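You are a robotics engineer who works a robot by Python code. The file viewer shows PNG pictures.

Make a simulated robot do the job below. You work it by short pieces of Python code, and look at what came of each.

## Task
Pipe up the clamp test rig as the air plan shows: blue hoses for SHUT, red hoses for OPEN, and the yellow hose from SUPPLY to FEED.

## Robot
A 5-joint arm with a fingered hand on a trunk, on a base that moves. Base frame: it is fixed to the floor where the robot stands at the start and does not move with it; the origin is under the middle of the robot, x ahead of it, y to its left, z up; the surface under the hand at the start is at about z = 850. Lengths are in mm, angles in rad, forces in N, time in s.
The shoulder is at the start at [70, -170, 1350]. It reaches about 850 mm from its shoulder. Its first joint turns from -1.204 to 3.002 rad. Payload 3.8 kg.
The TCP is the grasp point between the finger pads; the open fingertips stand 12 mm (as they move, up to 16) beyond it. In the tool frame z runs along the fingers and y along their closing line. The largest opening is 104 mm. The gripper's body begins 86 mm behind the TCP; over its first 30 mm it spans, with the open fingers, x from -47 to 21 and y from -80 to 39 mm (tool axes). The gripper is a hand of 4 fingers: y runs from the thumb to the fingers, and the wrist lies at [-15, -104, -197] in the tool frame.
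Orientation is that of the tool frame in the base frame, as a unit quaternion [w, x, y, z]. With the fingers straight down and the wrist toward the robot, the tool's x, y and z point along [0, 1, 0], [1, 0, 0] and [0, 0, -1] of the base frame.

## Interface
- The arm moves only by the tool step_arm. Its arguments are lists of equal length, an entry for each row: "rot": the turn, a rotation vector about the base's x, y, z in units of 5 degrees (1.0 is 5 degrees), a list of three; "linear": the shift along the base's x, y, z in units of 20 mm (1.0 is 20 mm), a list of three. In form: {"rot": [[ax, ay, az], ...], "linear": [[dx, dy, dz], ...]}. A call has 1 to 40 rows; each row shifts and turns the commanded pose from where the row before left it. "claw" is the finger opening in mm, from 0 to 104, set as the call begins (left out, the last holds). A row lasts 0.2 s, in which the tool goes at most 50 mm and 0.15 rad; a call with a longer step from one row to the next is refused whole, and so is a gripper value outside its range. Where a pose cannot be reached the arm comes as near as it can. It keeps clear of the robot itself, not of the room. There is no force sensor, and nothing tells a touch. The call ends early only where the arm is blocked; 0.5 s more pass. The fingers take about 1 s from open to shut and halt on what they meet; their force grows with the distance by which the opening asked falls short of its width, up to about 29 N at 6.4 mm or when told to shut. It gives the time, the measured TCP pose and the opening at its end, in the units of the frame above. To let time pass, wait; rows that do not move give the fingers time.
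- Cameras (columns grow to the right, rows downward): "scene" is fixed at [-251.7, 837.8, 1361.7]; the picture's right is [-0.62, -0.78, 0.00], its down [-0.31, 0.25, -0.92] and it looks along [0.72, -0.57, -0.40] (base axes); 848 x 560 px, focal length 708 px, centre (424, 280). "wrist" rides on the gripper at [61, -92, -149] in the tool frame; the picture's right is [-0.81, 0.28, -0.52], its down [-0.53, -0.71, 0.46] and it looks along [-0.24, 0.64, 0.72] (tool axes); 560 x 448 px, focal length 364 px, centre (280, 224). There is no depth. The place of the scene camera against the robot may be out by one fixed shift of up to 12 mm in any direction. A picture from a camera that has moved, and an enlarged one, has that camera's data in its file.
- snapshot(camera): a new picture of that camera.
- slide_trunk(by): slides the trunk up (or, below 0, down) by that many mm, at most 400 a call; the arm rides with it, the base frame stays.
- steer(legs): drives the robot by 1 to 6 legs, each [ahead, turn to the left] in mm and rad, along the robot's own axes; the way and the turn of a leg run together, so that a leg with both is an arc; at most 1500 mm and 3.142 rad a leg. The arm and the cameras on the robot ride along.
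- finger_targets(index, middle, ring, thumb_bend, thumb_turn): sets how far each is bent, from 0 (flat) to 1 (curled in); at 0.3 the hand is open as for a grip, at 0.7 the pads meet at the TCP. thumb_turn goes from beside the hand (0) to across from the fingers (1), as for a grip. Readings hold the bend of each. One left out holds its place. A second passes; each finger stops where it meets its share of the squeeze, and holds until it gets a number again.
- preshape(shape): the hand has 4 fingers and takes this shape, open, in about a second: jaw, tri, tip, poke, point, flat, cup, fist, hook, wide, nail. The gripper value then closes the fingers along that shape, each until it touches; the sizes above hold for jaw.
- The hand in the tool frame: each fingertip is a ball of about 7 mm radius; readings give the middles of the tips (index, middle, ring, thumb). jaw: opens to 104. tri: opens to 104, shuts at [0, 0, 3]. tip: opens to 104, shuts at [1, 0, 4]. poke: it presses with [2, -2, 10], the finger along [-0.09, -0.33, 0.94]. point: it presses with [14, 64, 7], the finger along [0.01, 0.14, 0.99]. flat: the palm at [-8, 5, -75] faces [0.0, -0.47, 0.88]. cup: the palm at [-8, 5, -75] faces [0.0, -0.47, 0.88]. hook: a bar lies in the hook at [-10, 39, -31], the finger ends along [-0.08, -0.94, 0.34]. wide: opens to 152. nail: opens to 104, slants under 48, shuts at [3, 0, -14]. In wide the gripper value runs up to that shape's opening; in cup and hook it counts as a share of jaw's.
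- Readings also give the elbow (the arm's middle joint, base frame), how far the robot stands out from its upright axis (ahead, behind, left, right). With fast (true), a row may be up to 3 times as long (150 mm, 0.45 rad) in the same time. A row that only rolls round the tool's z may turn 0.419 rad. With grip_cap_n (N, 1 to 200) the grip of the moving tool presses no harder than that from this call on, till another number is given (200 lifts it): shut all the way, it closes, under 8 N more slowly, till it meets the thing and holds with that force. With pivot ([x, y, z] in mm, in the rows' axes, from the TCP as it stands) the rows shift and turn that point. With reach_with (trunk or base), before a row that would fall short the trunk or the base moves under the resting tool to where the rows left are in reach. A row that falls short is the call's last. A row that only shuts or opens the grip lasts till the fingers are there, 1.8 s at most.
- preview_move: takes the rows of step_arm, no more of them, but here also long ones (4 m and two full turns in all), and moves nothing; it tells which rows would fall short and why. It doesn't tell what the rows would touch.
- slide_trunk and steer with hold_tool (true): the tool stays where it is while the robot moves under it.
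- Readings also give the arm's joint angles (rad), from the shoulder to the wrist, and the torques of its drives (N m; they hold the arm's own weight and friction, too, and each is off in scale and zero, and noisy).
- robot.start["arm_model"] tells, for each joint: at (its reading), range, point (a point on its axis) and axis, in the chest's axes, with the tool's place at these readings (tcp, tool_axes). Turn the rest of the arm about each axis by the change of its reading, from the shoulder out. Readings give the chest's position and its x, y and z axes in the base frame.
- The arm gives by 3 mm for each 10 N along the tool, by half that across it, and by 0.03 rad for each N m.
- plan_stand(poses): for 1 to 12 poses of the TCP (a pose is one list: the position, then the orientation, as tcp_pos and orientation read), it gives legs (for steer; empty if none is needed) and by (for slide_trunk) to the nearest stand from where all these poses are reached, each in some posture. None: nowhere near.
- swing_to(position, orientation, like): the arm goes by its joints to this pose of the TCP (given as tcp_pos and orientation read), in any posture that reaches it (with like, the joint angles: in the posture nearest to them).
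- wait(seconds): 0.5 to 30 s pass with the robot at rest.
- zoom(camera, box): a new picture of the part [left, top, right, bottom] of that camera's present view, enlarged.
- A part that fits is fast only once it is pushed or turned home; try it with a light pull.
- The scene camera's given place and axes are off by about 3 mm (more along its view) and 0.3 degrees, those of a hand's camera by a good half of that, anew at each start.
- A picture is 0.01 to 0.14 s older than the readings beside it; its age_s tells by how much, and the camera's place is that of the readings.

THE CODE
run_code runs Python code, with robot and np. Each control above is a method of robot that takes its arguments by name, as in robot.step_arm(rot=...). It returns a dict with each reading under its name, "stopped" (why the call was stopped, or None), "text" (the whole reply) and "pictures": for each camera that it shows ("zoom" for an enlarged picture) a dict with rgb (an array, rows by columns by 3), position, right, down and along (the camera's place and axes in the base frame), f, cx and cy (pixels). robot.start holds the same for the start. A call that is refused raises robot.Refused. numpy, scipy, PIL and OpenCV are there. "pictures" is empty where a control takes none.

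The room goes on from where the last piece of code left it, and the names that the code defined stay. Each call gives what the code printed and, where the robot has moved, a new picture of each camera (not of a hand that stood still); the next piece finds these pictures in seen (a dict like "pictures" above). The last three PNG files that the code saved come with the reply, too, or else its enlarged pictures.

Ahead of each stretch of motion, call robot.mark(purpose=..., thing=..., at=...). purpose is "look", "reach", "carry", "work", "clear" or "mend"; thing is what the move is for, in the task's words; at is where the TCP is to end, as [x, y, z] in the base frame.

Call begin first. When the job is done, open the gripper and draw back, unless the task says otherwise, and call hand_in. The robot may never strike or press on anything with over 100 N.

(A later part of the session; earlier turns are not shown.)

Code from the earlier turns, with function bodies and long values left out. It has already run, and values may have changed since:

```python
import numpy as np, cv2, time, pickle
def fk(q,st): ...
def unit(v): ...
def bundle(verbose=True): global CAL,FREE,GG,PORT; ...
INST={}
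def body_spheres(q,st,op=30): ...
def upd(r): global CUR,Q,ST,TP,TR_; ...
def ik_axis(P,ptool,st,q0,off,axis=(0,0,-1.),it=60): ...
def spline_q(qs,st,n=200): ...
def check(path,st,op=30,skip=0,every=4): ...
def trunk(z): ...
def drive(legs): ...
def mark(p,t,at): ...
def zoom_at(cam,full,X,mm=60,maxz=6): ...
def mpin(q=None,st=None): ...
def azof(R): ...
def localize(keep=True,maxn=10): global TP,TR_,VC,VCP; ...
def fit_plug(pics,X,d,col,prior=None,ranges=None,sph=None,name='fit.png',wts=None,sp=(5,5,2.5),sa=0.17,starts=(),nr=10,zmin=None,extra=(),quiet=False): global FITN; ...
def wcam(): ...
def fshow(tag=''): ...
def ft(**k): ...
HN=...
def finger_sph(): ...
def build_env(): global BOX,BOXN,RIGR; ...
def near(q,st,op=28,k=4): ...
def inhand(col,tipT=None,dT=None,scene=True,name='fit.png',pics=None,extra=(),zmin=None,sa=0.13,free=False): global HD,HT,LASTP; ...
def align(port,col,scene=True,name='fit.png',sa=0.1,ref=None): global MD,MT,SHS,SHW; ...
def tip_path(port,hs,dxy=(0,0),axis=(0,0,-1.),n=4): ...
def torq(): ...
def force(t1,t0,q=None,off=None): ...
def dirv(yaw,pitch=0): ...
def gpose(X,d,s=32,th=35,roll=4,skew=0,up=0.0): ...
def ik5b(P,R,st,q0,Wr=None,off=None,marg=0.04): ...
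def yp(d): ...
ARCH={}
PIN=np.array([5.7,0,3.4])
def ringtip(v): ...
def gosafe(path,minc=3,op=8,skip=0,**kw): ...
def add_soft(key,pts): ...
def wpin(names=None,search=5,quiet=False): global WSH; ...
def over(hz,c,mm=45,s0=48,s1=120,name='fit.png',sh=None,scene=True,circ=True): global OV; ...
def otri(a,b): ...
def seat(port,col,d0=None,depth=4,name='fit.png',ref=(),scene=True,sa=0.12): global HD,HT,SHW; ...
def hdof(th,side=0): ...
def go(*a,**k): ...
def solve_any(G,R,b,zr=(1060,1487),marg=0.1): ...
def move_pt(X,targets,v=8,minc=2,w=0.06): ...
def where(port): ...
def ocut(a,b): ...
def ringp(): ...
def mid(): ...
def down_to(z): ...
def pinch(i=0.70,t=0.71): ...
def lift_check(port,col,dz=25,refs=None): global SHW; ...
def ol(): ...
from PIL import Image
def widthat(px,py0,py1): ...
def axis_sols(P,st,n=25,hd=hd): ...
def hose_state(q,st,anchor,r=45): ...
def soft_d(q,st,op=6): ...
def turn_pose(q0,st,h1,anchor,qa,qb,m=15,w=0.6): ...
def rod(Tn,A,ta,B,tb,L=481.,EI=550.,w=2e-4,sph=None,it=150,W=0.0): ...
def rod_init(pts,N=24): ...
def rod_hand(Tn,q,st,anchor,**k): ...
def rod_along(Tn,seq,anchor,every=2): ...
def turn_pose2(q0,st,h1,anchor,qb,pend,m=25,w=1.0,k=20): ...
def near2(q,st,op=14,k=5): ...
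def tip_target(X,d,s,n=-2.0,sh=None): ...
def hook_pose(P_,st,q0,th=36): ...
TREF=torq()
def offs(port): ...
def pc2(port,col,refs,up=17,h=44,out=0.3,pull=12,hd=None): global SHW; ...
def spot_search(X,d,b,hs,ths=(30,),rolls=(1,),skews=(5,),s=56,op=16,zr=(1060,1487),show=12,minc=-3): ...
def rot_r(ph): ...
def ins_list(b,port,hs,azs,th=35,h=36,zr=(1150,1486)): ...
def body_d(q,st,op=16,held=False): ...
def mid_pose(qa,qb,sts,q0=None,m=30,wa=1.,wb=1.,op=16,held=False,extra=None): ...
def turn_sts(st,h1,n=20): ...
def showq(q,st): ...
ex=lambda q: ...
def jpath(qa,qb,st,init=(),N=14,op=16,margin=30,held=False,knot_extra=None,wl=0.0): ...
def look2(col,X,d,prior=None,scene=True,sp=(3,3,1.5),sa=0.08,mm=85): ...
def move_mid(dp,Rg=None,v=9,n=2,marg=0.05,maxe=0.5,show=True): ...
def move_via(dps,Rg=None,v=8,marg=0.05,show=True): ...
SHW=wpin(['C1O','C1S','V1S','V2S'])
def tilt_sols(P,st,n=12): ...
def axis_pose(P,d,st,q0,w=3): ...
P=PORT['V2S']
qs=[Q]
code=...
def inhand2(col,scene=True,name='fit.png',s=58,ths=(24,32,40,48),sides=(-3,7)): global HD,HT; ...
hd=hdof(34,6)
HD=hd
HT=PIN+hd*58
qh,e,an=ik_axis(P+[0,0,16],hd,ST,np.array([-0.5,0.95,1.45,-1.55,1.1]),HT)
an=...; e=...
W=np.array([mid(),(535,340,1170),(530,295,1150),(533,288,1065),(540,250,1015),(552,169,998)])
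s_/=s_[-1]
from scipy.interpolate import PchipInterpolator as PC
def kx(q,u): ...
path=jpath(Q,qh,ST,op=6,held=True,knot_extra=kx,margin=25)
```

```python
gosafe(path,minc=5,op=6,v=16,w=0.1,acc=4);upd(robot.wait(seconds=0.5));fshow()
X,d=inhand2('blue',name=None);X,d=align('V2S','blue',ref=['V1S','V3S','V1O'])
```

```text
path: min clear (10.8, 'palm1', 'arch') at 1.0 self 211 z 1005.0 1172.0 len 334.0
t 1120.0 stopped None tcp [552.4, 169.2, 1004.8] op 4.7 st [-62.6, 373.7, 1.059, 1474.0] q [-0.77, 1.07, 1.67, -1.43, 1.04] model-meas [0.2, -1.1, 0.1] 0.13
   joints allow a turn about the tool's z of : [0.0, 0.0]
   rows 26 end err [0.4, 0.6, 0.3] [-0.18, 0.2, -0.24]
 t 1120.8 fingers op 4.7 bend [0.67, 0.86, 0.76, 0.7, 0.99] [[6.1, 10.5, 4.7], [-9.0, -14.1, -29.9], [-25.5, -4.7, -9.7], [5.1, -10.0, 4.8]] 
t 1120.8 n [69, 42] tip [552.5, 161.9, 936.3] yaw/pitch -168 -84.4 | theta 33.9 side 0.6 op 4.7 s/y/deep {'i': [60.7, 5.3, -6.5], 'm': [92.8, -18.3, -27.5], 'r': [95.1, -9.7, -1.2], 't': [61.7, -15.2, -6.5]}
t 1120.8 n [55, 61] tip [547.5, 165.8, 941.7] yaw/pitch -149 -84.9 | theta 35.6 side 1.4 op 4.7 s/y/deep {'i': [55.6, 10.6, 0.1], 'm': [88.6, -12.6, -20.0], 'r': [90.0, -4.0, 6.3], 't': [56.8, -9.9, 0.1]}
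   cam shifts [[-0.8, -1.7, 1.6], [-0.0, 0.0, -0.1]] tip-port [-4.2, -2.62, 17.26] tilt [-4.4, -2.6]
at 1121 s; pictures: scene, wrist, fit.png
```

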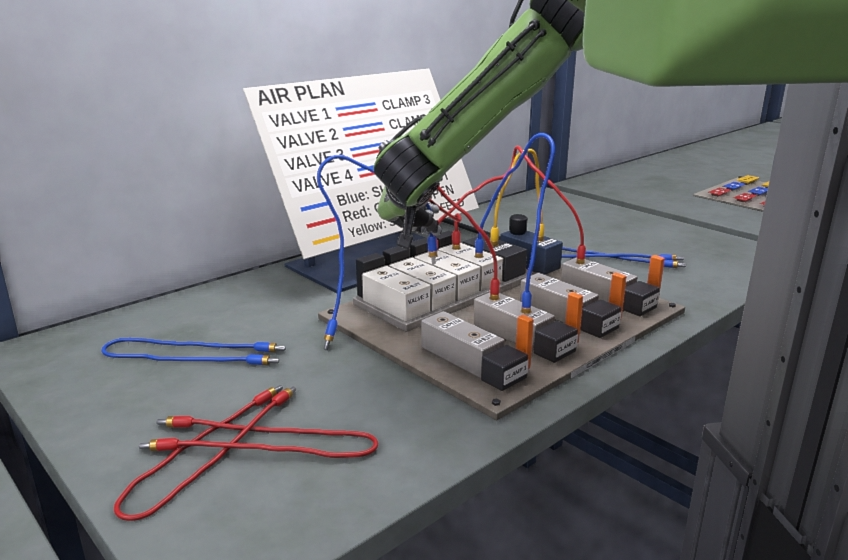

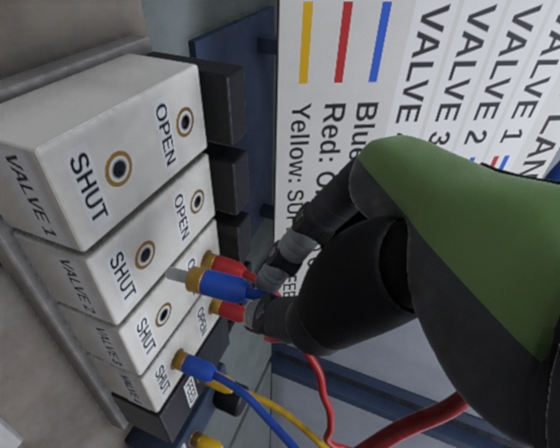

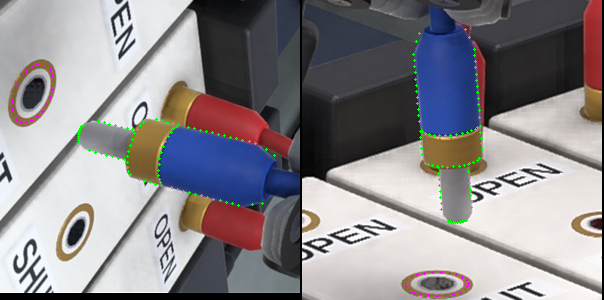

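```python
X,d=align('V2S','blue',ref=['V1S','V3S','V1O'],name=None)
go(tip_path('V2S',[6.0]),v=7,w=0.05,acc=4,v1=3,quiet=True)
X,d=align('V2S','blue',ref=['V1S','V3S','V1O'],name=None);X,d=align('V2S','blue',ref=['V1S','V3S','V1O'])
```

```text
t 1120.8 n [55, 64] tip [547.5, 165.8, 941.7] yaw/pitch -149 -84.9 | theta 35.6 side 1.4 op 4.7 s/y/deep {'i': [55.6, 10.6, 0.1], 'm': [88.6, -12.6, -20.0], 'r': [90.0, -4.0, 6.3], 't': [56.8, -9.9, 0.1]}
   cam shifts [[-0.8, -1.7, 1.6], [-0.0, 0.0, -0.1]] tip-port [-4.19, -2.6, 17.26] tilt [-4.4, -2.6]
t 1122.6 n [48, 70] tip [551.2, 167.9, 929.9] yaw/pitch -121 -88.6 | theta 37.0 side 0.6 op 4.7 s/y/deep {'i': [55.3, 9.3, -1.1], 'm': [88.4, -14.4, -20.4], 'r': [89.4, -5.8, 5.9], 't': [56.2, -11.2, -1.1]}
   cam shifts [[-1.4, -1.3, 0.6], [-0.0, 0.0, -0.1]] tip-port [-0.45, -0.47, 5.54] tilt [-0.7, -1.2]
t 1122.6 n [47, 69] tip [551.2, 167.9, 929.9] yaw/pitch -122 -88.6 | theta 37.0 side 0.6 op 4.7 s/y/deep {'i': [55.3, 9.3, -1.1], 'm': [88.4, -14.4, -20.5], 'r': [89.4, -5.8, 5.9], 't': [56.2, -11.2, -1.1]}
   cam shifts [[-1.4, -1.3, 0.5], [-0.0, 0.0, -0.1]] tip-port [-0.45, -0.47, 5.54] tilt [-0.7, -1.2]
at 1123 s; pictures: scene, wrist, fit.png
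```

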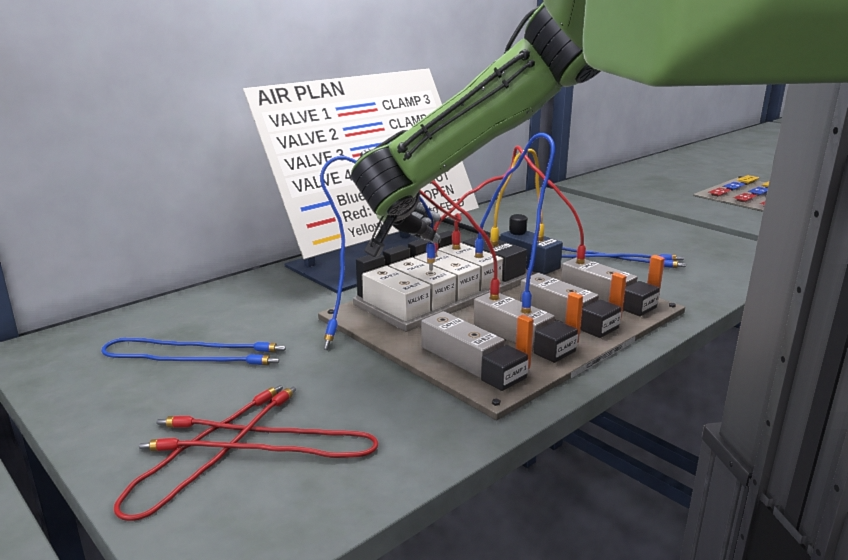

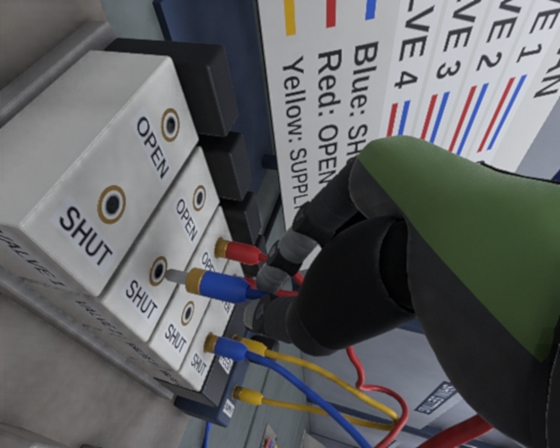

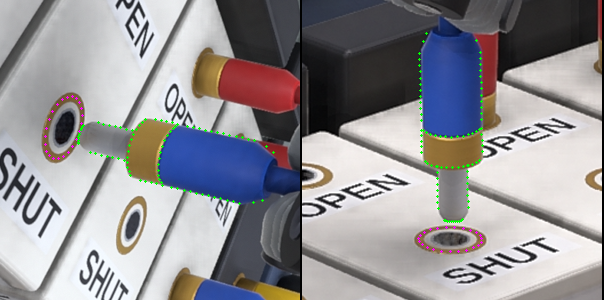

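```python
code='''
def enter(port,col,X,refs,dz=12):
    global TREF,SHW
    P=PORT[port];mark('work',f'{col} hose plug into {port}',P+[0,0,42])
    move_pt(X,[P+[0,0,1.5],P+[0,0,-2.5]],v=6);TREF=torq();SHW=wpin(refs)
    X,d=seat(port,col,d0=np.zeros(3),depth=2.5,sa=0.06,name=None);where(port)
    if np.linalg.norm((X-P)[:2])<1.5 and (X-P)[2]<-0.8:
        trunk(ST[3]-dz);print('F',force(torq(),TREF)[0],CUR['opening'])
        SHW=wpin(refs);X,d=seat(port,col,d0=np.zeros(3),depth=9,sa=0.06,name=None);where(port)
    return over(None,P+[0,0,28],mm=42,sh=SHW)
def home(port,col,refs,dz=12,pin=(0.71,0.72)):
    global SHW
    if pin: pinch(*pin)
    trunk(ST[3]-dz);print('F',force(torq(),TREF)[0],CUR['opening'])
    SHW=wpin(refs);X,d=seat(port,col,d0=np.zeros(3),depth=14,sa=0.06,name=None);where(port)
    return over(None,PORT[port]+[0,0,25],mm=40,sh=SHW)
'''
open('lib78.py','w').write(code);exec(code)
RF=['V1S','V1O','V2O','V3S'];PP=enter('V2S','blue',X,RF)
```

```text
t 1123.5 az -98 op 4.7 clear 14
wpin ['V1S', 'V1O', 'V2O', 'V3S'] [-0.9 -0.5  1.1] res 0.19
seat n [44, 47] tip-port [-0.5, -0.8, -2.2] top leans [0.8, 1.4]
  theta 37.2 side 0.7 {'i': [57.1, 9.1, 0.1], 'm': [90.3, -15.0, 18.5], 'r': [91.2, -5.6, -7.5], 't': [58.1, -11.4, -0.6]} op 4.7
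  out/left/up  mid [-0.4, -0.9, 55.4] index [-0.9, 9.3, 54.7] thumb [0.1, -11.1, 56.0] az -98 op 4.7 [('rmcp', 'arch', 17.1), ('palm1', 'arch', 20.6)]
t 1124.6 stopped None tcp [552.6, 170.8, 975.3] op 4.0 st [-64.9, 375.5, 1.059, 1463.9] q [-0.5, 0.92, 1.47, -1.57, 1.04] model-meas [-2.2, 0.4, -0.5] 0.07
F [-0.2  0.2  7.7] 4.0
wpin ['V1S', 'V1O', 'V2O', 'V3S'] [-1.  -1.6  1.1] res 0.06
seat n [35, 35] tip-port [-0.0, 0.0, -9.2] top leans [0.1, 0.5]
  theta 36.2 side 1.3 {'i': [54.1, 8.1, -0.8], 'm': [86.4, -13.8, 19.0], 'r': [87.6, -4.4, -7.0], 't': [56.0, -10.7, -1.6]} op 4.0
  out/left/up  mid [0.8, -1.3, 45.9] index [0.2, 8.1, 44.9] thumb [1.3, -10.6, 46.8] az -98 op 4.0 [('rmcp', 'arch', 26.8), ('palm1', 'arch', 30.0)]
at 1125 s; pictures: scene, wrist, fit.png
```

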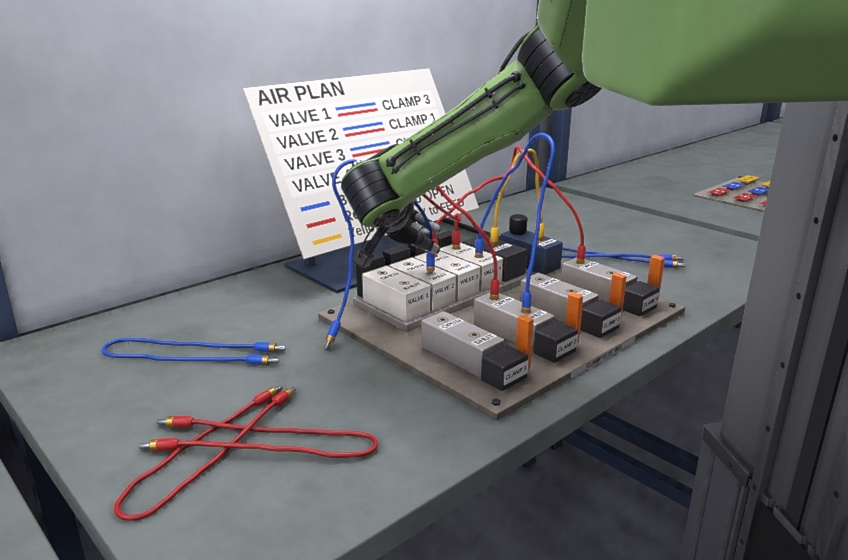

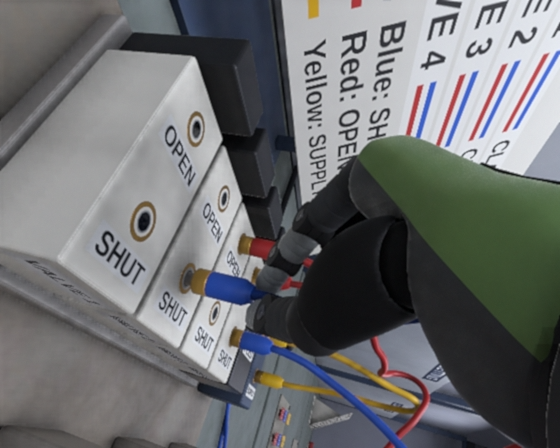

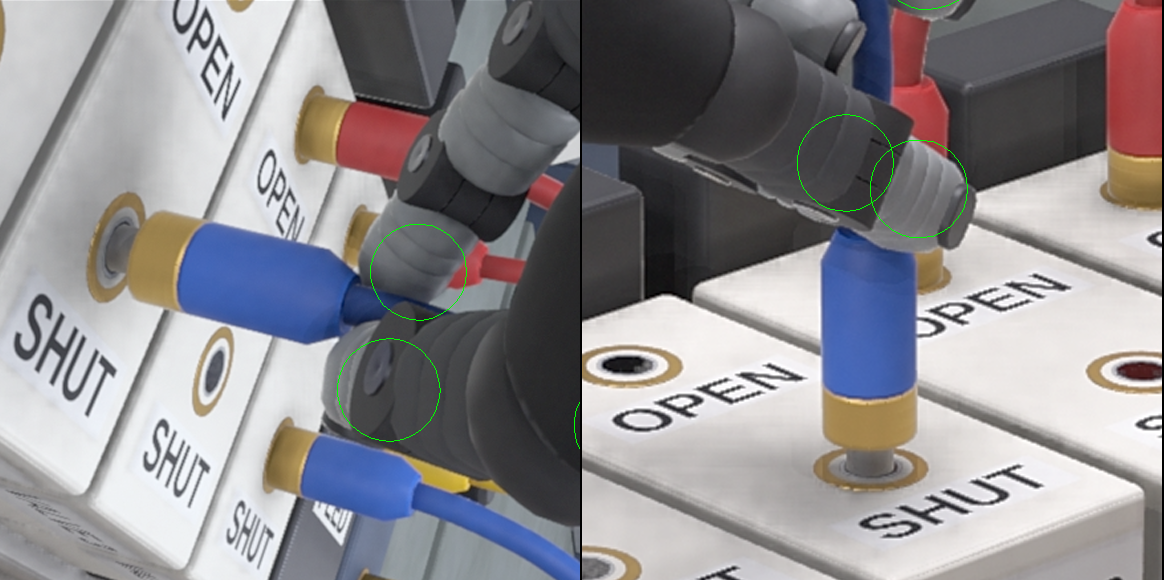

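```python
PP=home('V2S','blue',RF,dz=15)
```

```text
{'index': 0.71, 'thumb_bend': 0.72, 'thumb_turn': 0.965} t 1126.3 fingers op 3.9 bend [0.68, 0.86, 0.76, 0.69, 1.0] [[5.9, 8.9, 4.6], [-9.0, -14.1, -29.9], [-25.5, -4.7, -9.7], [4.2, -8.4, 2.7]] 
   pinch op 3.9 apart 17.5
t 1127.8 stopped None tcp [552.2, 171.8, 960.7] op 3.1 st [-64.6, 375.4, 1.059, 1447.1] q [-0.5, 0.92, 1.48, -1.58, 1.04] model-meas [-0.6, 0.2, 0.1] 0.08
F [ 1.   1.4 10.9] 3.1
wpin ['V1S', 'V1O', 'V2O', 'V3S'] [-0.3 -1.3  1.5] res 0.17
seat n [23, 24] tip-port [0.1, -0.5, -15.2] top leans [0.6, 0.5]
  theta 36.2 side 0.6 {'i': [45.8, 7.1, 2.3], 'm': [79.3, -15.1, 19.6], 'r': [80.0, -7.0, -3.7], 't': [49.3, -10.0, -0.7]} op 3.1
  out/left/up  mid [-0.7, -0.8, 32.4] index [-2.4, 7.6, 30.6] thumb [0.9, -9.3, 34.3] az -98 op 3.1 [('itip', 'V2', 22.1), ('ttip', 'V2', 22.2)]
at 1129 s; pictures: scene, wrist, fit.png
```

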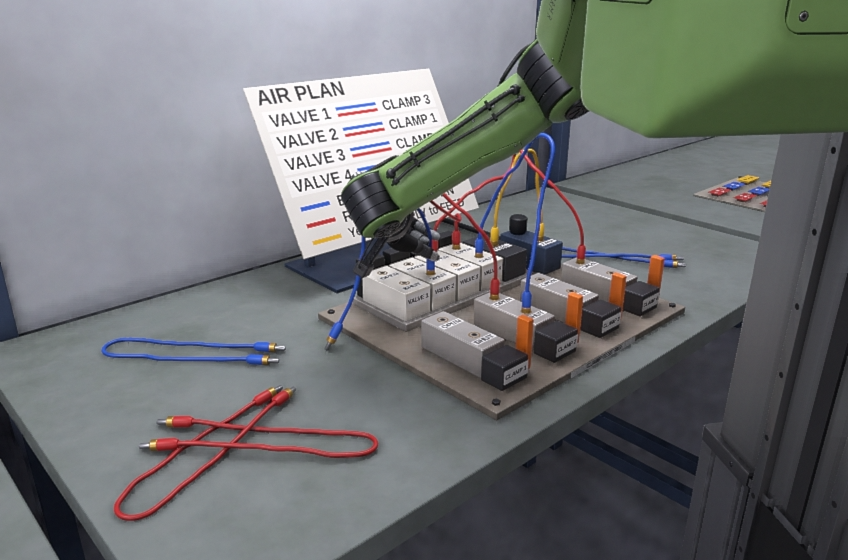

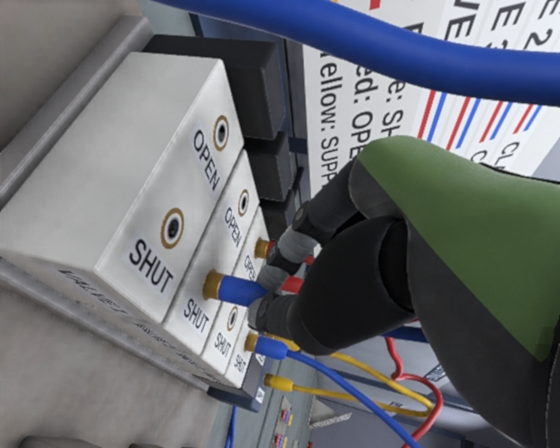

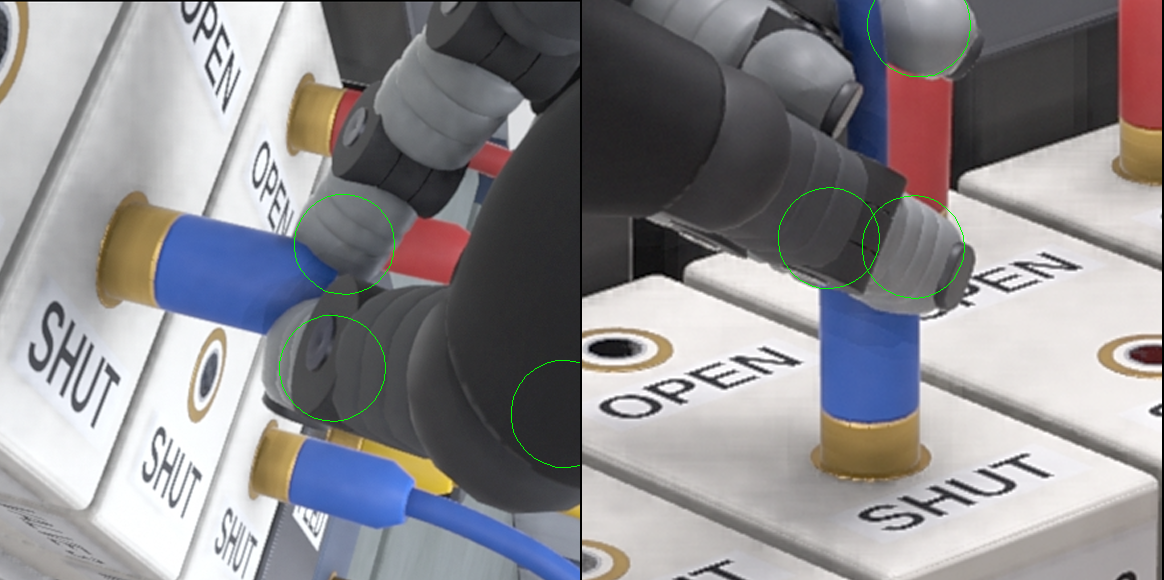

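```python
PP=pc2('V2S','blue',RF,up=15,out=1.0)
```

```text
{'index': 0.645, 'thumb_bend': 0.66, 'thumb_turn': 0.965} t 1130.6 fingers op 14.3 bend [0.64, 0.86, 0.76, 0.66, 0.99] [[6.4, 16.2, 4.5], [-8.6, -14.3, -31.2], [-24.6, -6.2, -10.7], [4.5, -13.7, 2.7]] 
t 1131.3 stopped None tcp [551.0, 171.4, 972.1] op 13.6 st [-63.0, 375.0, 1.059, 1460.4] q [-0.5, 0.92, 1.48, -1.57, 1.04] model-meas [1.5, -0.0, 0.6] 0.12
wpin ['V1S', 'V1O', 'V2O'] [-0.2 -2.5  1.8] res 0.06
offs [-0.3 -0.2 43.2]
t 1132.4 tcp [551.9, 169.1, 972.7] op 13.6 torq [-0.26 13.37  2.05 -0.41  0.11] F [0.3 0.  1. ]
wpin ['V1S', 'V1O', 'V2O', 'V3S'] [-0.9 -1.6  0.5] res 0.16
offs [ 1.   0.2 42.5]
{'index': 0.715, 'thumb_bend': 0.725, 'thumb_turn': 0.965} t 1134.1 fingers op 3.7 bend [0.68, 0.86, 0.76, 0.7, 1.0] [[5.6, 9.0, 4.2], [-9.4, -13.8, -29.2], [-24.2, -4.4, -10.4], [3.7, -9.9, 3.9]] 
   pinch op 3.7 apart 19.0
t 1136.0 stopped None tcp [551.3, 167.1, 983.9] op 3.3 st [-62.0, 374.3, 1.059, 1474.3] q [-0.52, 0.92, 1.48, -1.57, 1.05] model-meas [0.5, -0.7, 1.1] 0.19
PULL [-1.9 -1.1 -9.7] 3.3
wpin ['V1S', 'V1O', 'V2O', 'V3S'] [-0.9 -0.4  0. ] res 0.06
seat n [27, 25] tip-port [-0.2, -0.3, -14.9] top leans [1.0, -0.5]
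  theta 35.1 side 0.2 {'i': [66.1, 5.4, -1.1], 'm': [98.9, -15.9, 17.4], 'r': [100.2, -6.5, -6.5], 't': [65.7, -12.3, 0.0]} op 3.3
  out/left/up  mid [1.3, -2.4, 51.1] index [1.7, 6.4, 51.2] thumb [0.9, -11.3, 51.0] az -98 op 3.3 [('rmcp', 'arch', 16.0), ('palm1', 'arch', 19.6)]
at 1136 s; pictures: scene, wrist, fit.png
```

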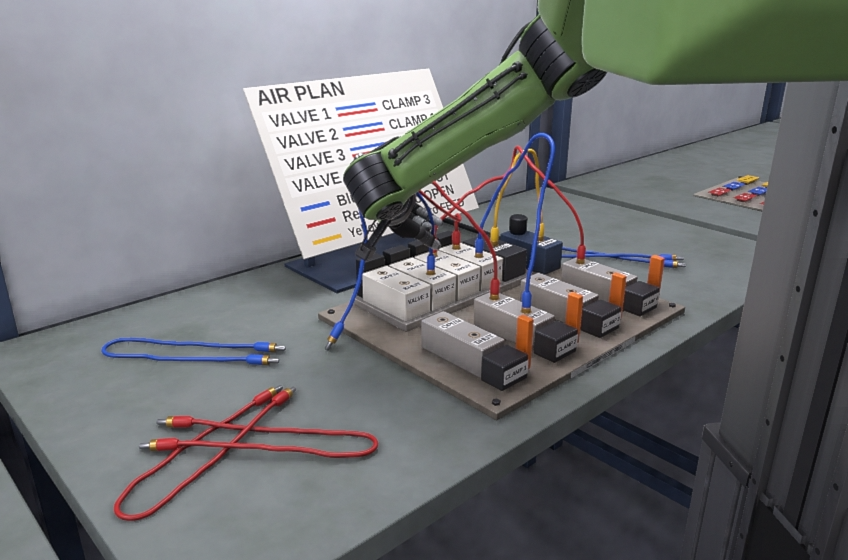

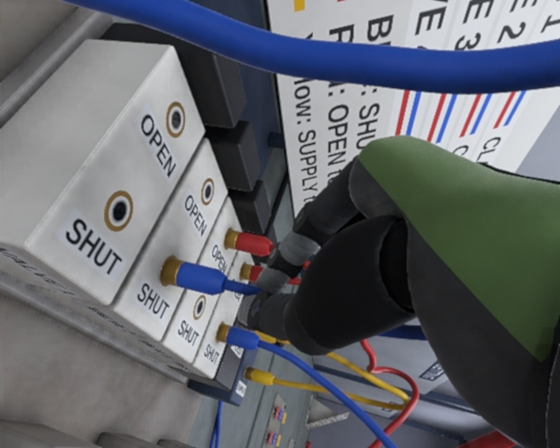

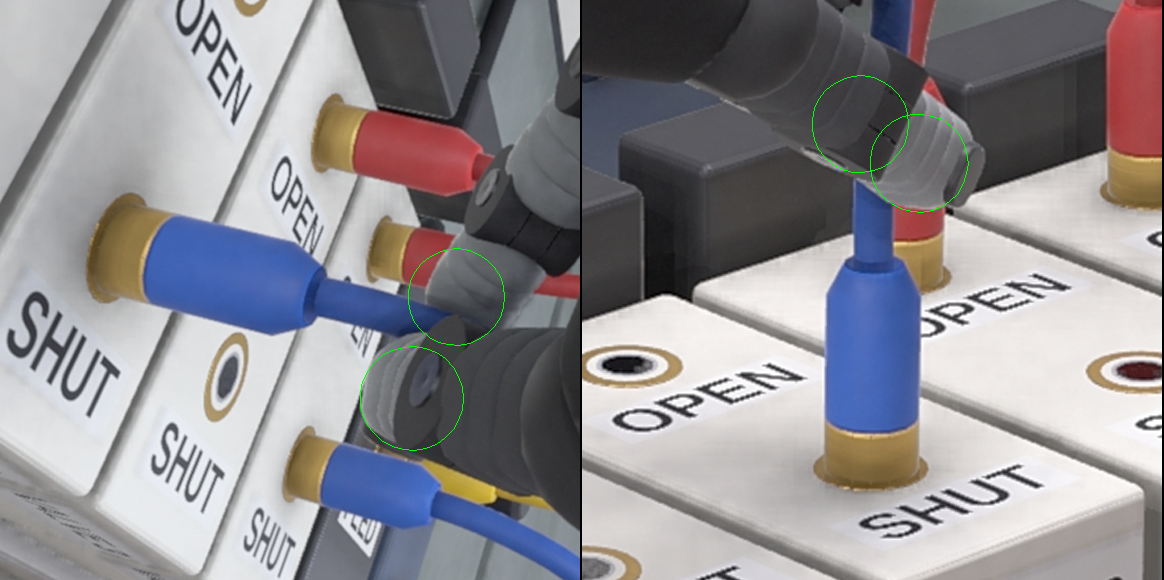

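```python
INST['V2S']='blue';build_env();o,l=ol()
ft(index=0.635,thumb_bend=0.65,thumb_turn=0.965,ring=0.55);RING=ringtip(0.55)
m=mpin();mark('clear','plugged blue hose',[450,290,1020])
qs=[Q]
for a in (m-o*20-l*2,m-o*42-l*18+[0,0,3],np.array([500,235,995.]),np.array([455,280,1015.])): qs.append(ik5b(a,TR_,ST,qs[-1],None,PIN,0.08)[0])
print([showq(q,ST) for q in qs[1:]],qs[-1].round(2))
gosafe(spline_q(qs,ST),minc=3,op=18,v=20,w=0.1,acc=6);upd(robot.wait(seconds=1.0))
PP=over(None,np.array([590,290,980.]),mm=160,circ=False)
```

```text
{'index': 0.635, 'thumb_bend': 0.65, 'thumb_turn': 0.965, 'ring': 0.55} t 1137.0 fingers op 16.7 bend [0.63, 0.86, 0.57, 0.65, 0.99] [[5.7, 15.7, 3.8], [-9.4, -13.8, -29.2], [-27.7, 24.5, 0.3], [3.7, -14.9, 4.2]] 
[([554, 189, 979], 'plug', (135, -87), 'z', (-99, -37)), ([541, 213, 982], 'plug', (131, -86), 'z', (-100, -38)), ([500, 235, 995], 'plug', (131, -85), 'z', (-101, -38)), ([455, 280, 1015], 'plug', (119, -80), 'z', (-99, -43))] [-0.5   0.84  1.97 -1.93  1.05]
path: min clear (12.1, 'ttip', 'plugV2S') at 0.02 self 188 z 986.0 1021.0 len 162.0
t 1140.4 stopped None tcp [454.0, 278.9, 1021.2] op 16.8 st [-62.7, 374.8, 1.059, 1474.6] q [-0.5, 0.84, 1.96, -1.93, 1.04] model-meas [1.3, -0.5, 0.3] 0.1
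   joints allow a turn about the tool's z of : [0.0, 0.0]
   rows 12 end err [-0.5, 0.3, 0.7] [-0.07, 0.06, -0.14]
at 1141 s; pictures: scene, wrist, fit.png
```

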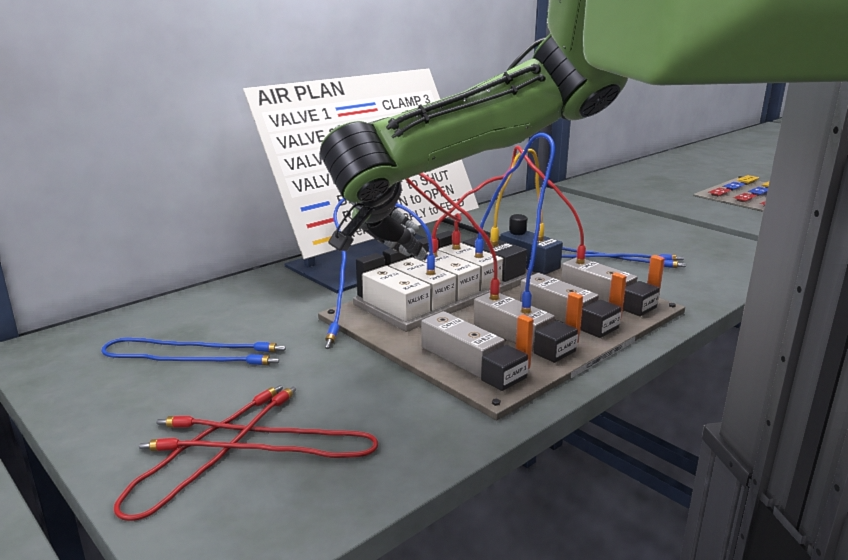

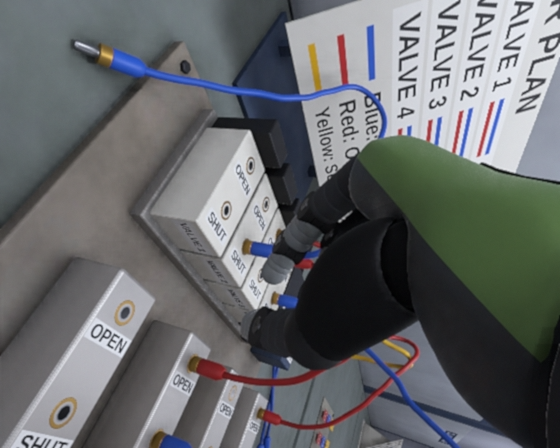

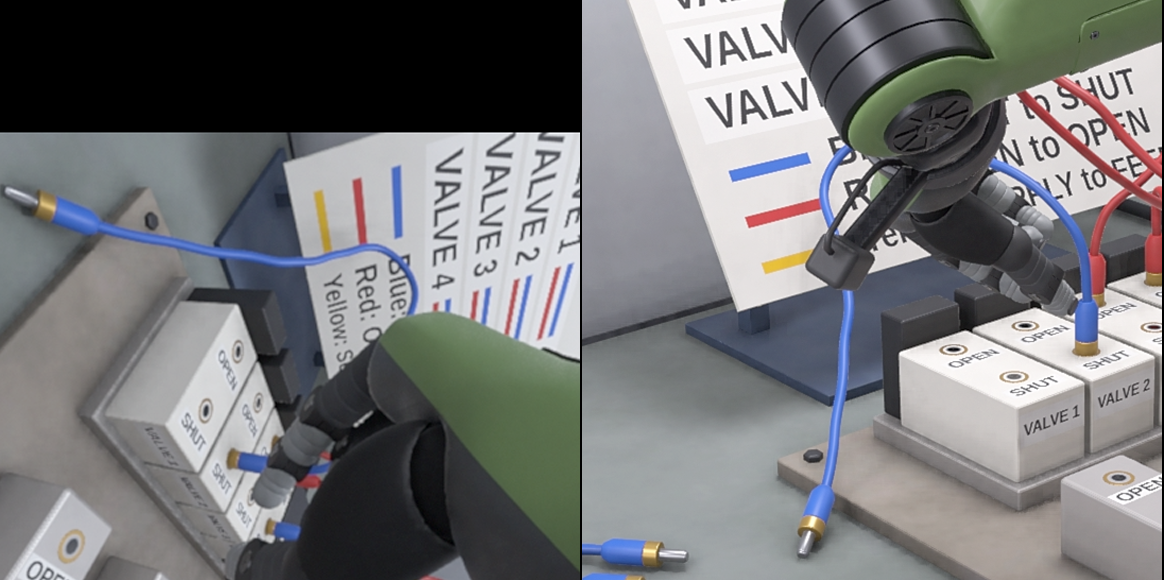

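```python
SHW=wpin(['C1O','C1S','V1S','V1O']);PP=over(None,np.array([590,290,980.]),mm=160,circ=False,sh=SHW,name='a.png')
X=otri((6,191),(803,553));X2=otri((98,226),(826,487));d=unit(X-X2)
L=ocut([(98,226),(150,238),(200,251),(250,259),(300,262),(340,253),(375,247),(405,265),(416,300)],[(826,487),(834,440),(840,390),(847,340),(848,295),(838,240),(826,200),(830,170),(846,148)])
XD,dD=look2('blue',X,d,lambda X,d:[(X[2]-854)/0.7],sp=(1.5,1.5,1),sa=0.05)
for p,q in zip(L[:-1],L[1:]): print(yp(unit(p-q)),np.linalg.norm(p-q).round())
Image.fromarray(np.zeros((8,8,3),np.uint8)).save('a.png')
```

```text
wpin ['C1O', 'C1S', 'V1S', 'V1O'] [ 0.6 -2.4 -0.1] res 0.25
   tri [553.7 364.8 856.4] gap 1.9
   tri [580.3 332.6 875.8] gap 2.0
(np.float64(142.95422512373582), np.float64(67.9703722989274)) [ 392.2  428.2 1074.2]
(np.float64(182.5828622231084), np.float64(77.1154423987826)) [ 397.   425.2 1071.8]
(np.float64(220.68732097250518), np.float64(87.02260167362576)) [618.3 296.8 909.3]
(np.float64(220.68732097250518), np.float64(87.02260167362576)) [ 408.6  417.9 1065.5]
(np.float64(258.7917797219019), np.float64(93.11931507352924)) [780.2 194.5 845.9]
(np.float64(258.7917797219019), np.float64(93.11931507352924)) [ 438.8  399.2 1051.3]
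(np.float64(296.8962384712986), np.float64(95.40558259849304)) [ 564.2  322.7 1001. ]
(np.float64(327.379805470816), np.float64(88.54678002360163)) [ 485.2  373.2 1048.7]
(np.float64(354.0529265953937), np.float64(83.97424497367402)) [ 472.8  381.8 1060.9]
(np.float64(376.9156018450318), np.float64(97.69185012345685)) [ 706.9  234.7 1018.4]
(np.float64(385.29858276989904), np.float64(124.36497124803456)) [ 363.   446.5 1089.3]
fit n [58, 70] err 0.07 tip [557.2, 362.7, 852.1] yaw 129.6 pitch -24.1
  theta -11.5 side -35.8 {'i': [75.1, -174.2, 70.2], 'm': [64.5, -203.0, 105.5], 'r': [106.8, -183.4, 80.5], 't': [58.8, -200.2, 70.2]} op 16.8
(148, 24) 6.0
(150, 32) 303.0
(-30, -33) 288.0
(149, 27) 486.0
(-31, -27) 448.0
(149, 19) 155.0
(-33, -27) 105.0
(-35, -39) 19.0
(148, 9) 280.0
(-32, -10) 410.0
at 1141 s; pictures: a.png
```

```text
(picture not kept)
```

```python
XD=np.array([556,363.3,854.]);dD=dirv(129.6,-24.5);RING=ringtip(0.5)
add_soft('d',[[552,169,957],[556,173,995],[590,185,1030],[650,200,1045],[695,225,1020],[680,245,975],[650,268,935]])
for h in (0.3,0.4,0.5,0.6,0.8,1.06):
  for th,ro in ((36,0),(40,0),(40,-12),(40,12)):
    G,R=gpose(XD,dD,57,th,ro,4);b=np.r_[ST[:2],h,0]
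    print(h,th,ro,[(q.round(2).tolist(),round(z),[(n[0],n[1],round(n[2])) for n in near(q,np.r_[b[:3],z],16,2)]) for q,z in solve_any(G,R,b)])
```

```text
0.3 36 0 []
0.3 40 0 []
0.3 40 -12 []
0.3 40 12 []
0.4 36 0 []
0.4 40 0 []
0.4 40 -12 []
0.4 40 12 []
0.5 36 0 [([-0.71, 2.25, 1.69, 0.2, 2.29], 1111, [('wrist', 'arch', -27), ('fa', 'arch', -2)])]
0.5 40 0 [([-0.67, 2.23, 1.65, 0.3, 2.32], 1091, [('wrist', 'arch', -26), ('fa', 'arch', -9)])]
0.5 40 -12 [([-0.85, 2.37, 1.55, 0.33, 2.51], 1139, [('wrist', 'arch', -22), ('rtip', 'plate', -7)])]
0.5 40 12 []
0.6 36 0 [([-0.8, 2.04, 1.67, 0.1, 2.15], 1184, [('wrist', 'arch', -27), ('fa', 'arch', -1)])]
0.6 40 0 [([-0.77, 2.02, 1.63, 0.2, 2.17], 1172, [('wrist', 'arch', -26), ('fa', 'arch', -7)])]
0.6 40 -12 [([-0.94, 2.19, 1.54, 0.24, 2.41], 1202, [('wrist', 'arch', -22), ('rtip', 'plate', -7)])]
0.6 40 12 [([-0.62, 1.82, 1.66, 0.22, 1.93], 1152, [('wr1', 'arch', -14), ('wrist', 'arch', -13)])]
0.8 36 0 [([-0.87, 1.66, 1.55, 0.08, 1.92], 1282, [('wrist', 'arch', -27), ('fa', 'arch', -1)])]
0.8 40 0 [([-0.85, 1.64, 1.5, 0.17, 1.94], 1276, [('wrist', 'arch', -26), ('fa', 'arch', -6)])]
0.8 40 -12 [([-1.02, 1.86, 1.46, 0.18, 2.24], 1284, [('wrist', 'arch', -22), ('rtip', 'plate', -7)])]
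0.8 40 12 [([-0.7, 1.43, 1.46, 0.26, 1.65], 1280, [('wr1', 'arch', -14), ('wrist', 'arch', -13)])]
1.06 36 0 [([-0.84, 1.23, 1.24, 0.21, 1.68], 1384, [('wrist', 'arch', -27), ('rtip', 'plate', 0)])]
1.06 40 0 [([-0.83, 1.23, 1.19, 0.31, 1.72], 1377, [('wrist', 'arch', -26), ('fa', 'arch', -6)])]
1.06 40 -12 [([-1.03, 1.46, 1.27, 0.24, 2.06], 1358, [('wrist', 'arch', -22), ('rtip', 'plate', -7)])]
1.06 40 12 [([-0.64, 1.04, 1.0, 0.52, 1.42], 1400, [('wr1', 'arch', -14), ('fa', 'arch', -13)])]
at 1141 s; pictures: none, as the robot has not moved
```

```python
for h in (0.55,0.62,0.7):
  for th,ro,sk in ((36,20,4),(36,28,4),(30,20,4),(36,20,-5),(36,20,12),(36,-25,4),(42,28,4)):
    G,R=gpose(XD,dD,57,th,ro,sk);b=np.r_[ST[:2],h,0]
    print(h,th,ro,sk,[(q.round(2).tolist(),round(z),[(n[0],n[1],round(n[2])) for n in near(q,np.r_[b[:3],z],16,3)],[(a[2],HN[a[1]]) for a in near2(q,np.r_[b[:3],z],16,2)]) for q,z in solve_any(G,R,b)])
```

```text
0.55 36 20 4 [([-0.51, 1.82, 1.74, 0.18, 1.83], 1107, [('fa', 'arch', -32), ('wr1', 'arch', -13), ('wrist', 'arch', -12)], [('a', 'fa'), ('d', 'wr1')])]
0.55 36 28 4 [([-0.43, 1.69, 1.73, 0.25, 1.68], 1099, [('fa', 'arch', -42), ('wr1', 'arch', -17), ('fa', 'arch', -9)], [('a', 'fa'), ('d', 'wr1')])]
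0.55 30 20 4 [([-0.53, 1.82, 1.82, 0.03, 1.76], 1122, [('wrist', 'arch', -26), ('fa', 'arch', -24), ('fa', 'arch', -5)], [('r', 'wrist'), ('a', 'fa')])]
0.55 36 20 -5 [([-0.53, 1.94, 1.67, 0.35, 1.83], 1090, [('wr1', 'arch', -18), ('fa', 'arch', -10), ('fa', 'arch', -10)], [('d', 'wr1'), ('a', 'fa')])]
0.55 36 20 12 [([-0.48, 1.7, 1.81, 0.04, 1.82], 1120, [('fa', 'arch', -44), ('wrist', 'arch', -20), ('fa', 'arch', -8)], [('a', 'fa'), ('r', 'wrist')])]
0.55 36 -25 4 []
0.55 42 28 4 [([-0.4, 1.72, 1.66, 0.4, 1.78], 1070, [('wr1', 'arch', -33), ('fa', 'arch', -30), ('flange', 'plugV2S', -18)], [('d', 'wr1'), ('a', 'fa')])]
0.62 36 20 4 [([-0.57, 1.64, 1.69, 0.17, 1.68], 1172, [('fa', 'arch', -29), ('wr1', 'arch', -13), ('wrist', 'arch', -12)], [('a', 'fa'), ('d', 'wr1')])]
0.62 36 28 4 [([-0.49, 1.5, 1.65, 0.26, 1.51], 1172, [('fa', 'arch', -48), ('wr1', 'arch', -17), ('fa', 'arch', -9)], [('a', 'fa'), ('d', 'wr1')])]
0.62 30 20 4 [([-0.58, 1.63, 1.76, 0.02, 1.6], 1183, [('wrist', 'arch', -26), ('fa', 'arch', -23), ('fa', 'arch', -5)], [('r', 'wrist'), ('a', 'fa')])]
0.62 36 20 -5 [([-0.61, 1.78, 1.63, 0.31, 1.69], 1157, [('wr1', 'arch', -18), ('fa', 'arch', -10), ('wrist', 'arch', -8)], [('d', 'wr1'), ('a', 'fa')])]
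0.62 36 20 12 [([-0.52, 1.51, 1.73, 0.05, 1.65], 1186, [('fa', 'arch', -40), ('wrist', 'arch', -20), ('fa', 'arch', -8)], [('a', 'fa'), ('r', 'wrist')])]
0.62 36 -25 4 []
0.62 42 28 4 [([-0.48, 1.54, 1.59, 0.41, 1.62], 1150, [('fa', 'arch', -34), ('wr1', 'arch', -33), ('flange', 'plugV2S', -18)], [('a', 'fa'), ('d', 'wr1')])]
0.7 36 20 4 [([-0.6, 1.46, 1.59, 0.2, 1.54], 1233, [('fa', 'arch', -22), ('wr1', 'arch', -13), ('wrist', 'arch', -12)], [('a', 'fa'), ('d', 'wr1')])]
0.7 36 28 4 [([-0.53, 1.33, 1.52, 0.32, 1.37], 1237, [('fa', 'arch', -43), ('wr1', 'arch', -17), ('fa', 'arch', -10)], [('a', 'fa'), ('d', 'wr1')])]
0.7 30 20 4 [([-0.6, 1.44, 1.66, 0.05, 1.45], 1244, [('wrist', 'arch', -26), ('fa', 'arch', -17), ('fa', 'arch', -5)], [('r', 'wrist'), ('a', 'fa')])]
0.7 36 20 -5 [([-0.66, 1.61, 1.55, 0.32, 1.57], 1216, [('wr1', 'arch', -18), ('wrist', 'arch', -8), ('fa', 'arch', -6)], [('d', 'wr1'), ('d', 'wrist')])]
0.7 36 20 12 [([-0.54, 1.31, 1.6, 0.12, 1.49], 1252, [('fa', 'arch', -32), ('wrist', 'arch', -20), ('fa', 'arch', -8)], [('a', 'fa'), ('r', 'wrist')])]
0.7 36 -25 4 []
0.7 42 28 4 [([-0.52, 1.38, 1.47, 0.46, 1.48], 1216, [('fa', 'arch', -37), ('wr1', 'arch', -33), ('flange', 'plugV2S', -18)], [('a', 'fa'), ('d', 'wr1')])]
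at 1141 s; pictures: none, as the robot has not moved
```

```python
print(ARCH['r'][16:34:2].round().tolist())
for h in (0.62,):
  for th,ro,sk in ((36,0,4),(30,0,4),(24,0,4),(30,-8,4),(30,-8,12),(30,8,-6),(34,8,-10),(24,-8,10)):
    G,R=gpose(XD,dD,57,th,ro,sk);b=np.r_[ST[:2],h,0]
    for q,z in solve_any(G,R,b):
        s=np.r_[b[:3],z];P_,r_=body_spheres(q,s,16);print(h,th,ro,sk,q.round(2).tolist(),round(z),[(n[0],n[1],round(n[2])) for n in near(q,s,16,3)],'wrist',P_[25].round(),r_[25])
```

```text
[[504.0, 184.0, 1064.0], [519.0, 190.0, 1076.0], [534.0, 195.0, 1085.0], [551.0, 200.0, 1094.0], [569.0, 202.0, 1098.0], [582.0, 194.0, 1088.0], [587.0, 181.0, 1076.0], [586.0, 166.0, 1063.0], [584.0, 152.0, 1050.0]]
0.62 36 0 4 [-0.81, 2.0, 1.66, 0.09, 2.13] 1196 [('wrist', 'arch', -27), ('fa', 'arch', -1), ('rtip', 'plate', 0)] wrist [ 536.  210. 1067.] 48.0
0.62 30 0 4 [-0.85, 2.05, 1.71, -0.05, 2.1] 1209 [('wrist', 'arch', -16), ('rtip', 'plate', 4), ('ttip', 'plate', 7)] wrist [ 524.  227. 1072.] 48.0
0.62 24 0 4 [-0.9, 2.1, 1.76, -0.19, 2.09] 1220 [('wrist', 'arch', 2), ('ttip', 'plate', 7), ('rtip', 'plate', 8)] wrist [ 511.  243. 1075.] 48.0
0.62 30 -8 4 [-0.99, 2.2, 1.64, -0.01, 2.29] 1235 [('wrist', 'arch', -2), ('rtip', 'plate', 1), ('ttip', 'plate', 9)] wrist [ 538.  246. 1085.] 48.0
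0.62 30 -8 12 [-0.99, 2.18, 1.72, -0.19, 2.37] 1239 [('rtip', 'plate', 3), ('wrist', 'arch', 6), ('ttip', 'plate', 8)] wrist [ 517.  250. 1080.] 48.0
0.62 30 8 -6 [-0.77, 1.98, 1.66, 0.14, 1.87] 1187 [('wrist', 'arch', -28), ('fa', 'arch', -3), ('rtip', 'plate', 6)] wrist [ 537.  209. 1066.] 48.0
0.62 34 8 -10 [-0.77, 2.01, 1.58, 0.33, 1.9] 1171 [('wrist', 'arch', -23), ('fa', 'arch', -10), ('wr1', 'arch', 0)] wrist [ 558.  203. 1067.] 48.0
at 1141 s; pictures: none, as the robot has not moved
```

```python
hP=0.6;RING=ringtip(0.55);G,R=gpose(XD,dD,57,29,-6,7);(qg,zg),=solve_any(G,R,np.r_[ST[:2],hP,0]);print(qg.round(2),zg,near(qg,np.r_[ST[:2],hP,zg],16,3))
c1=min(body_d(qg,s)[0].min() for s in turn_sts(ST,hP));c2=[round(body_d(qg,np.r_[ST[:2],hP,z])[0].min()) for z in np.linspace(ST[3],zg+30,10)];print(c1,c2)
path=jpath(Q,qg,ST,op=16,margin=30);check(path,ST,16);print([showq(q,ST)[0] for q in path[::len(path)//5]])
assert c1>15 and min(c2)>-5
mark('reach','blue hose, free end',G)
gosafe(path,minc=8,op=16,v=32,w=0.14,acc=6);drive([[0,hP-ST[2]]])
(qg2,zg),=solve_any(G,R,ST);print(qg2.round(2),zg)
trunk(zg+36)
SHW=wpin(['C1O','C1S','V1S','V1O']);XD,dD=look2('blue',XD,dD,lambda X,d:[(X[2]-854)/0.7],sp=(2,2,1),sa=0.06)
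PP=over(lambda s:(XD-dD*s,),XD-dD*55,mm=55,s0=0,s1=130,sh=SHW)
```

```text
[-0.95  2.2   1.7  -0.1   2.29] 1223.7841324484418 [('wrist', 'arch', -0.2), ('rtip', 'plate', 5.7), ('ttip', 'plate', 7.8)]
105.99119287038226 [106, 97, 91, 78, 60, 43, 31, 22, 14, 3]
path: min clear (68.9, 'rtip', 'arch') at 0.0 self 188 z 1021.0 1131.0 len 369.0
[[455, 279, 1015], [485, 353, 1030], [506, 425, 1050], [522, 495, 1072], [535, 558, 1099]]
path: min clear (68.9, 'rtip', 'arch') at 0.0 self 188 z 1021.0 1131.0 len 369.0
t 1145.7 stopped None tcp [548.7, 615.3, 1130.3] op 16.8 st [-62.6, 374.8, 1.059, 1474.8] q [-0.96, 2.2, 1.7, -0.11, 2.3] model-meas [1.0, -0.3, 0.9] 0.12
   joints allow a turn about the tool's z of : [0.0, 0.0]
   rows 20 end err [0.4, 0.4, -0.8] [0.01, -0.03, -0.33]
t 1147.6 stopped None tcp [591.3, 322.4, 1130.5] op 16.8 st [-63.8, 376.1, 0.605, 1475.0] q [-0.96, 2.2, 1.7, -0.11, 2.3] model-meas [-0.8, 1.3, 0.5] 0.17
[-0.95  2.19  1.69 -0.1   2.28] 1225.769552501284
t 1150.5 stopped None tcp [590.9, 322.5, 917.9] op 16.8 st [-63.8, 374.5, 0.605, 1263.2] q [-0.96, 2.21, 1.7, -0.11, 2.31] model-meas [0.0, 0.4, 1.1] 0.08
wpin [] [0. 0. 0.] res None
fit n [30, 75] err 0.11 tip [554.6, 364.0, 853.4] yaw 130.2 pitch -25.2
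  theta 29.9 side -7.4 {'i': [72.6, 13.4, 34.2], 'm': [98.1, -19.7, 55.3], 'r': [103.9, 20.5, 21.4], 't': [70.2, -17.2, 32.9]} op 16.8
at 1150 s; pictures: scene, wrist, fit.png
```

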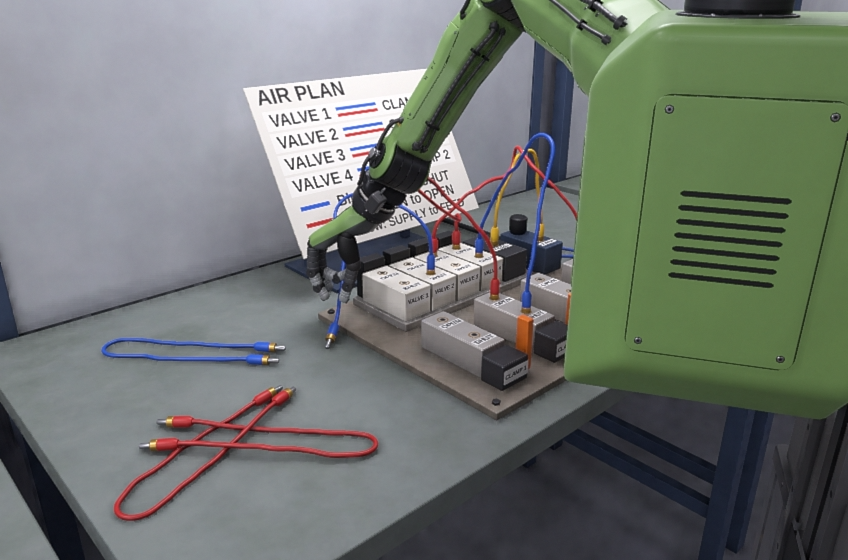

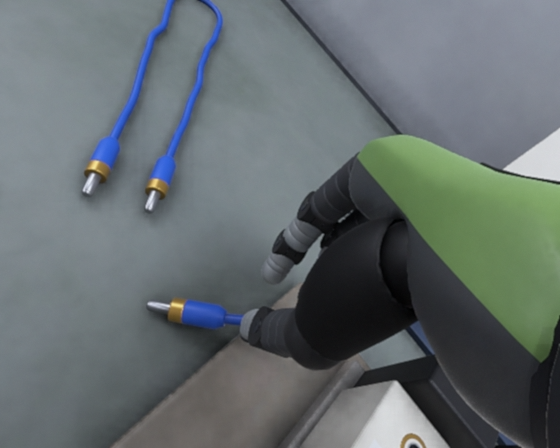

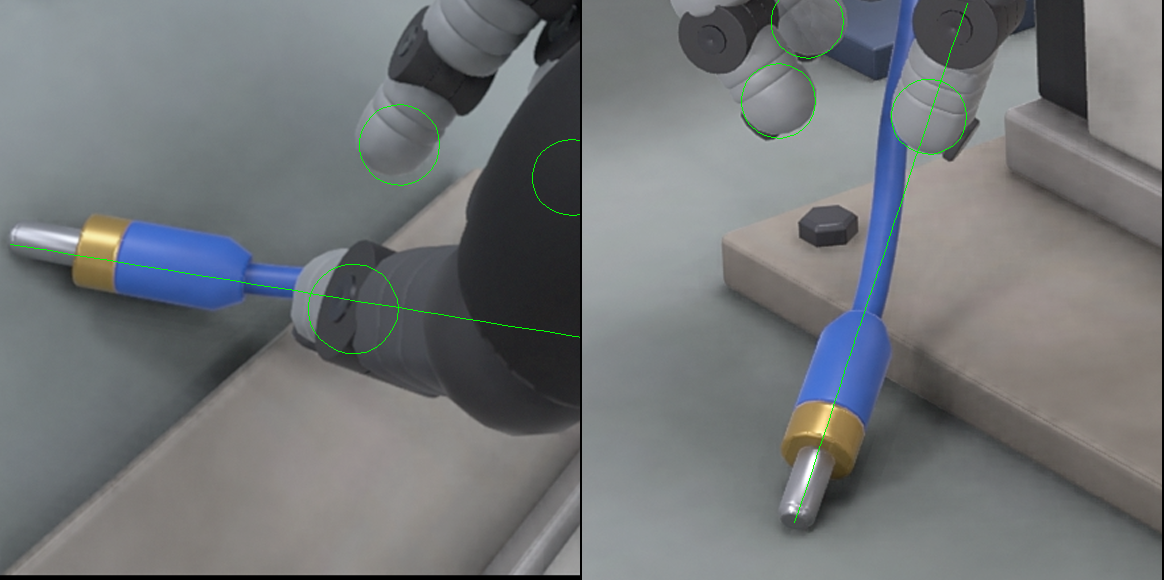

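```python
a=otri((246,277),(868,313));b=otri((12,238),(797,520));print(yp(unit(b-a)),np.linalg.norm(a-b))
dD=unit(unit(b-a)+dD);XD=a+dD*48;SHW=np.zeros(3);dp=tip_target(XD,dD,57,-3,SHW);print(dp.round(1))
move_via([dp*[0.8,0.8,0.55],dp],v=9)
XD,dD=look2('blue',XD,dD,lambda X,d:[(X[2]-854)/0.7],sp=(2,2,1),sa=0.06)
PP=over(lambda s:(XD-dD*s,),XD-dD*45,mm=42,s0=0,s1=130,sh=SHW)
```

```text
tri [580.2 332.  876.7] gap 1.8
   tri [554.7 364.2 854.3] gap 1.5
(128, -29) 46.753114846911394
[ -2.6  -2.2 -36.1]
err [ 5.3 -1.2  2.4] [-1.1   2.32  1.66 -0.17  2.43] [('rtip', 'plate', 9.0), ('ttip', 'plate', 11.1)]
fit n [36, 51] err 0.17 tip [556.8, 362.5, 852.2] yaw 131.4 pitch -24.3
  theta 25.7 side -9.6 {'i': [54.7, 11.2, 4.5], 'm': [77.3, -22.6, 27.7], 'r': [87.1, 16.9, -6.1], 't': [51.2, -19.3, 3.3]} op 16.8
at 1152 s; pictures: scene, wrist, fit.png
```

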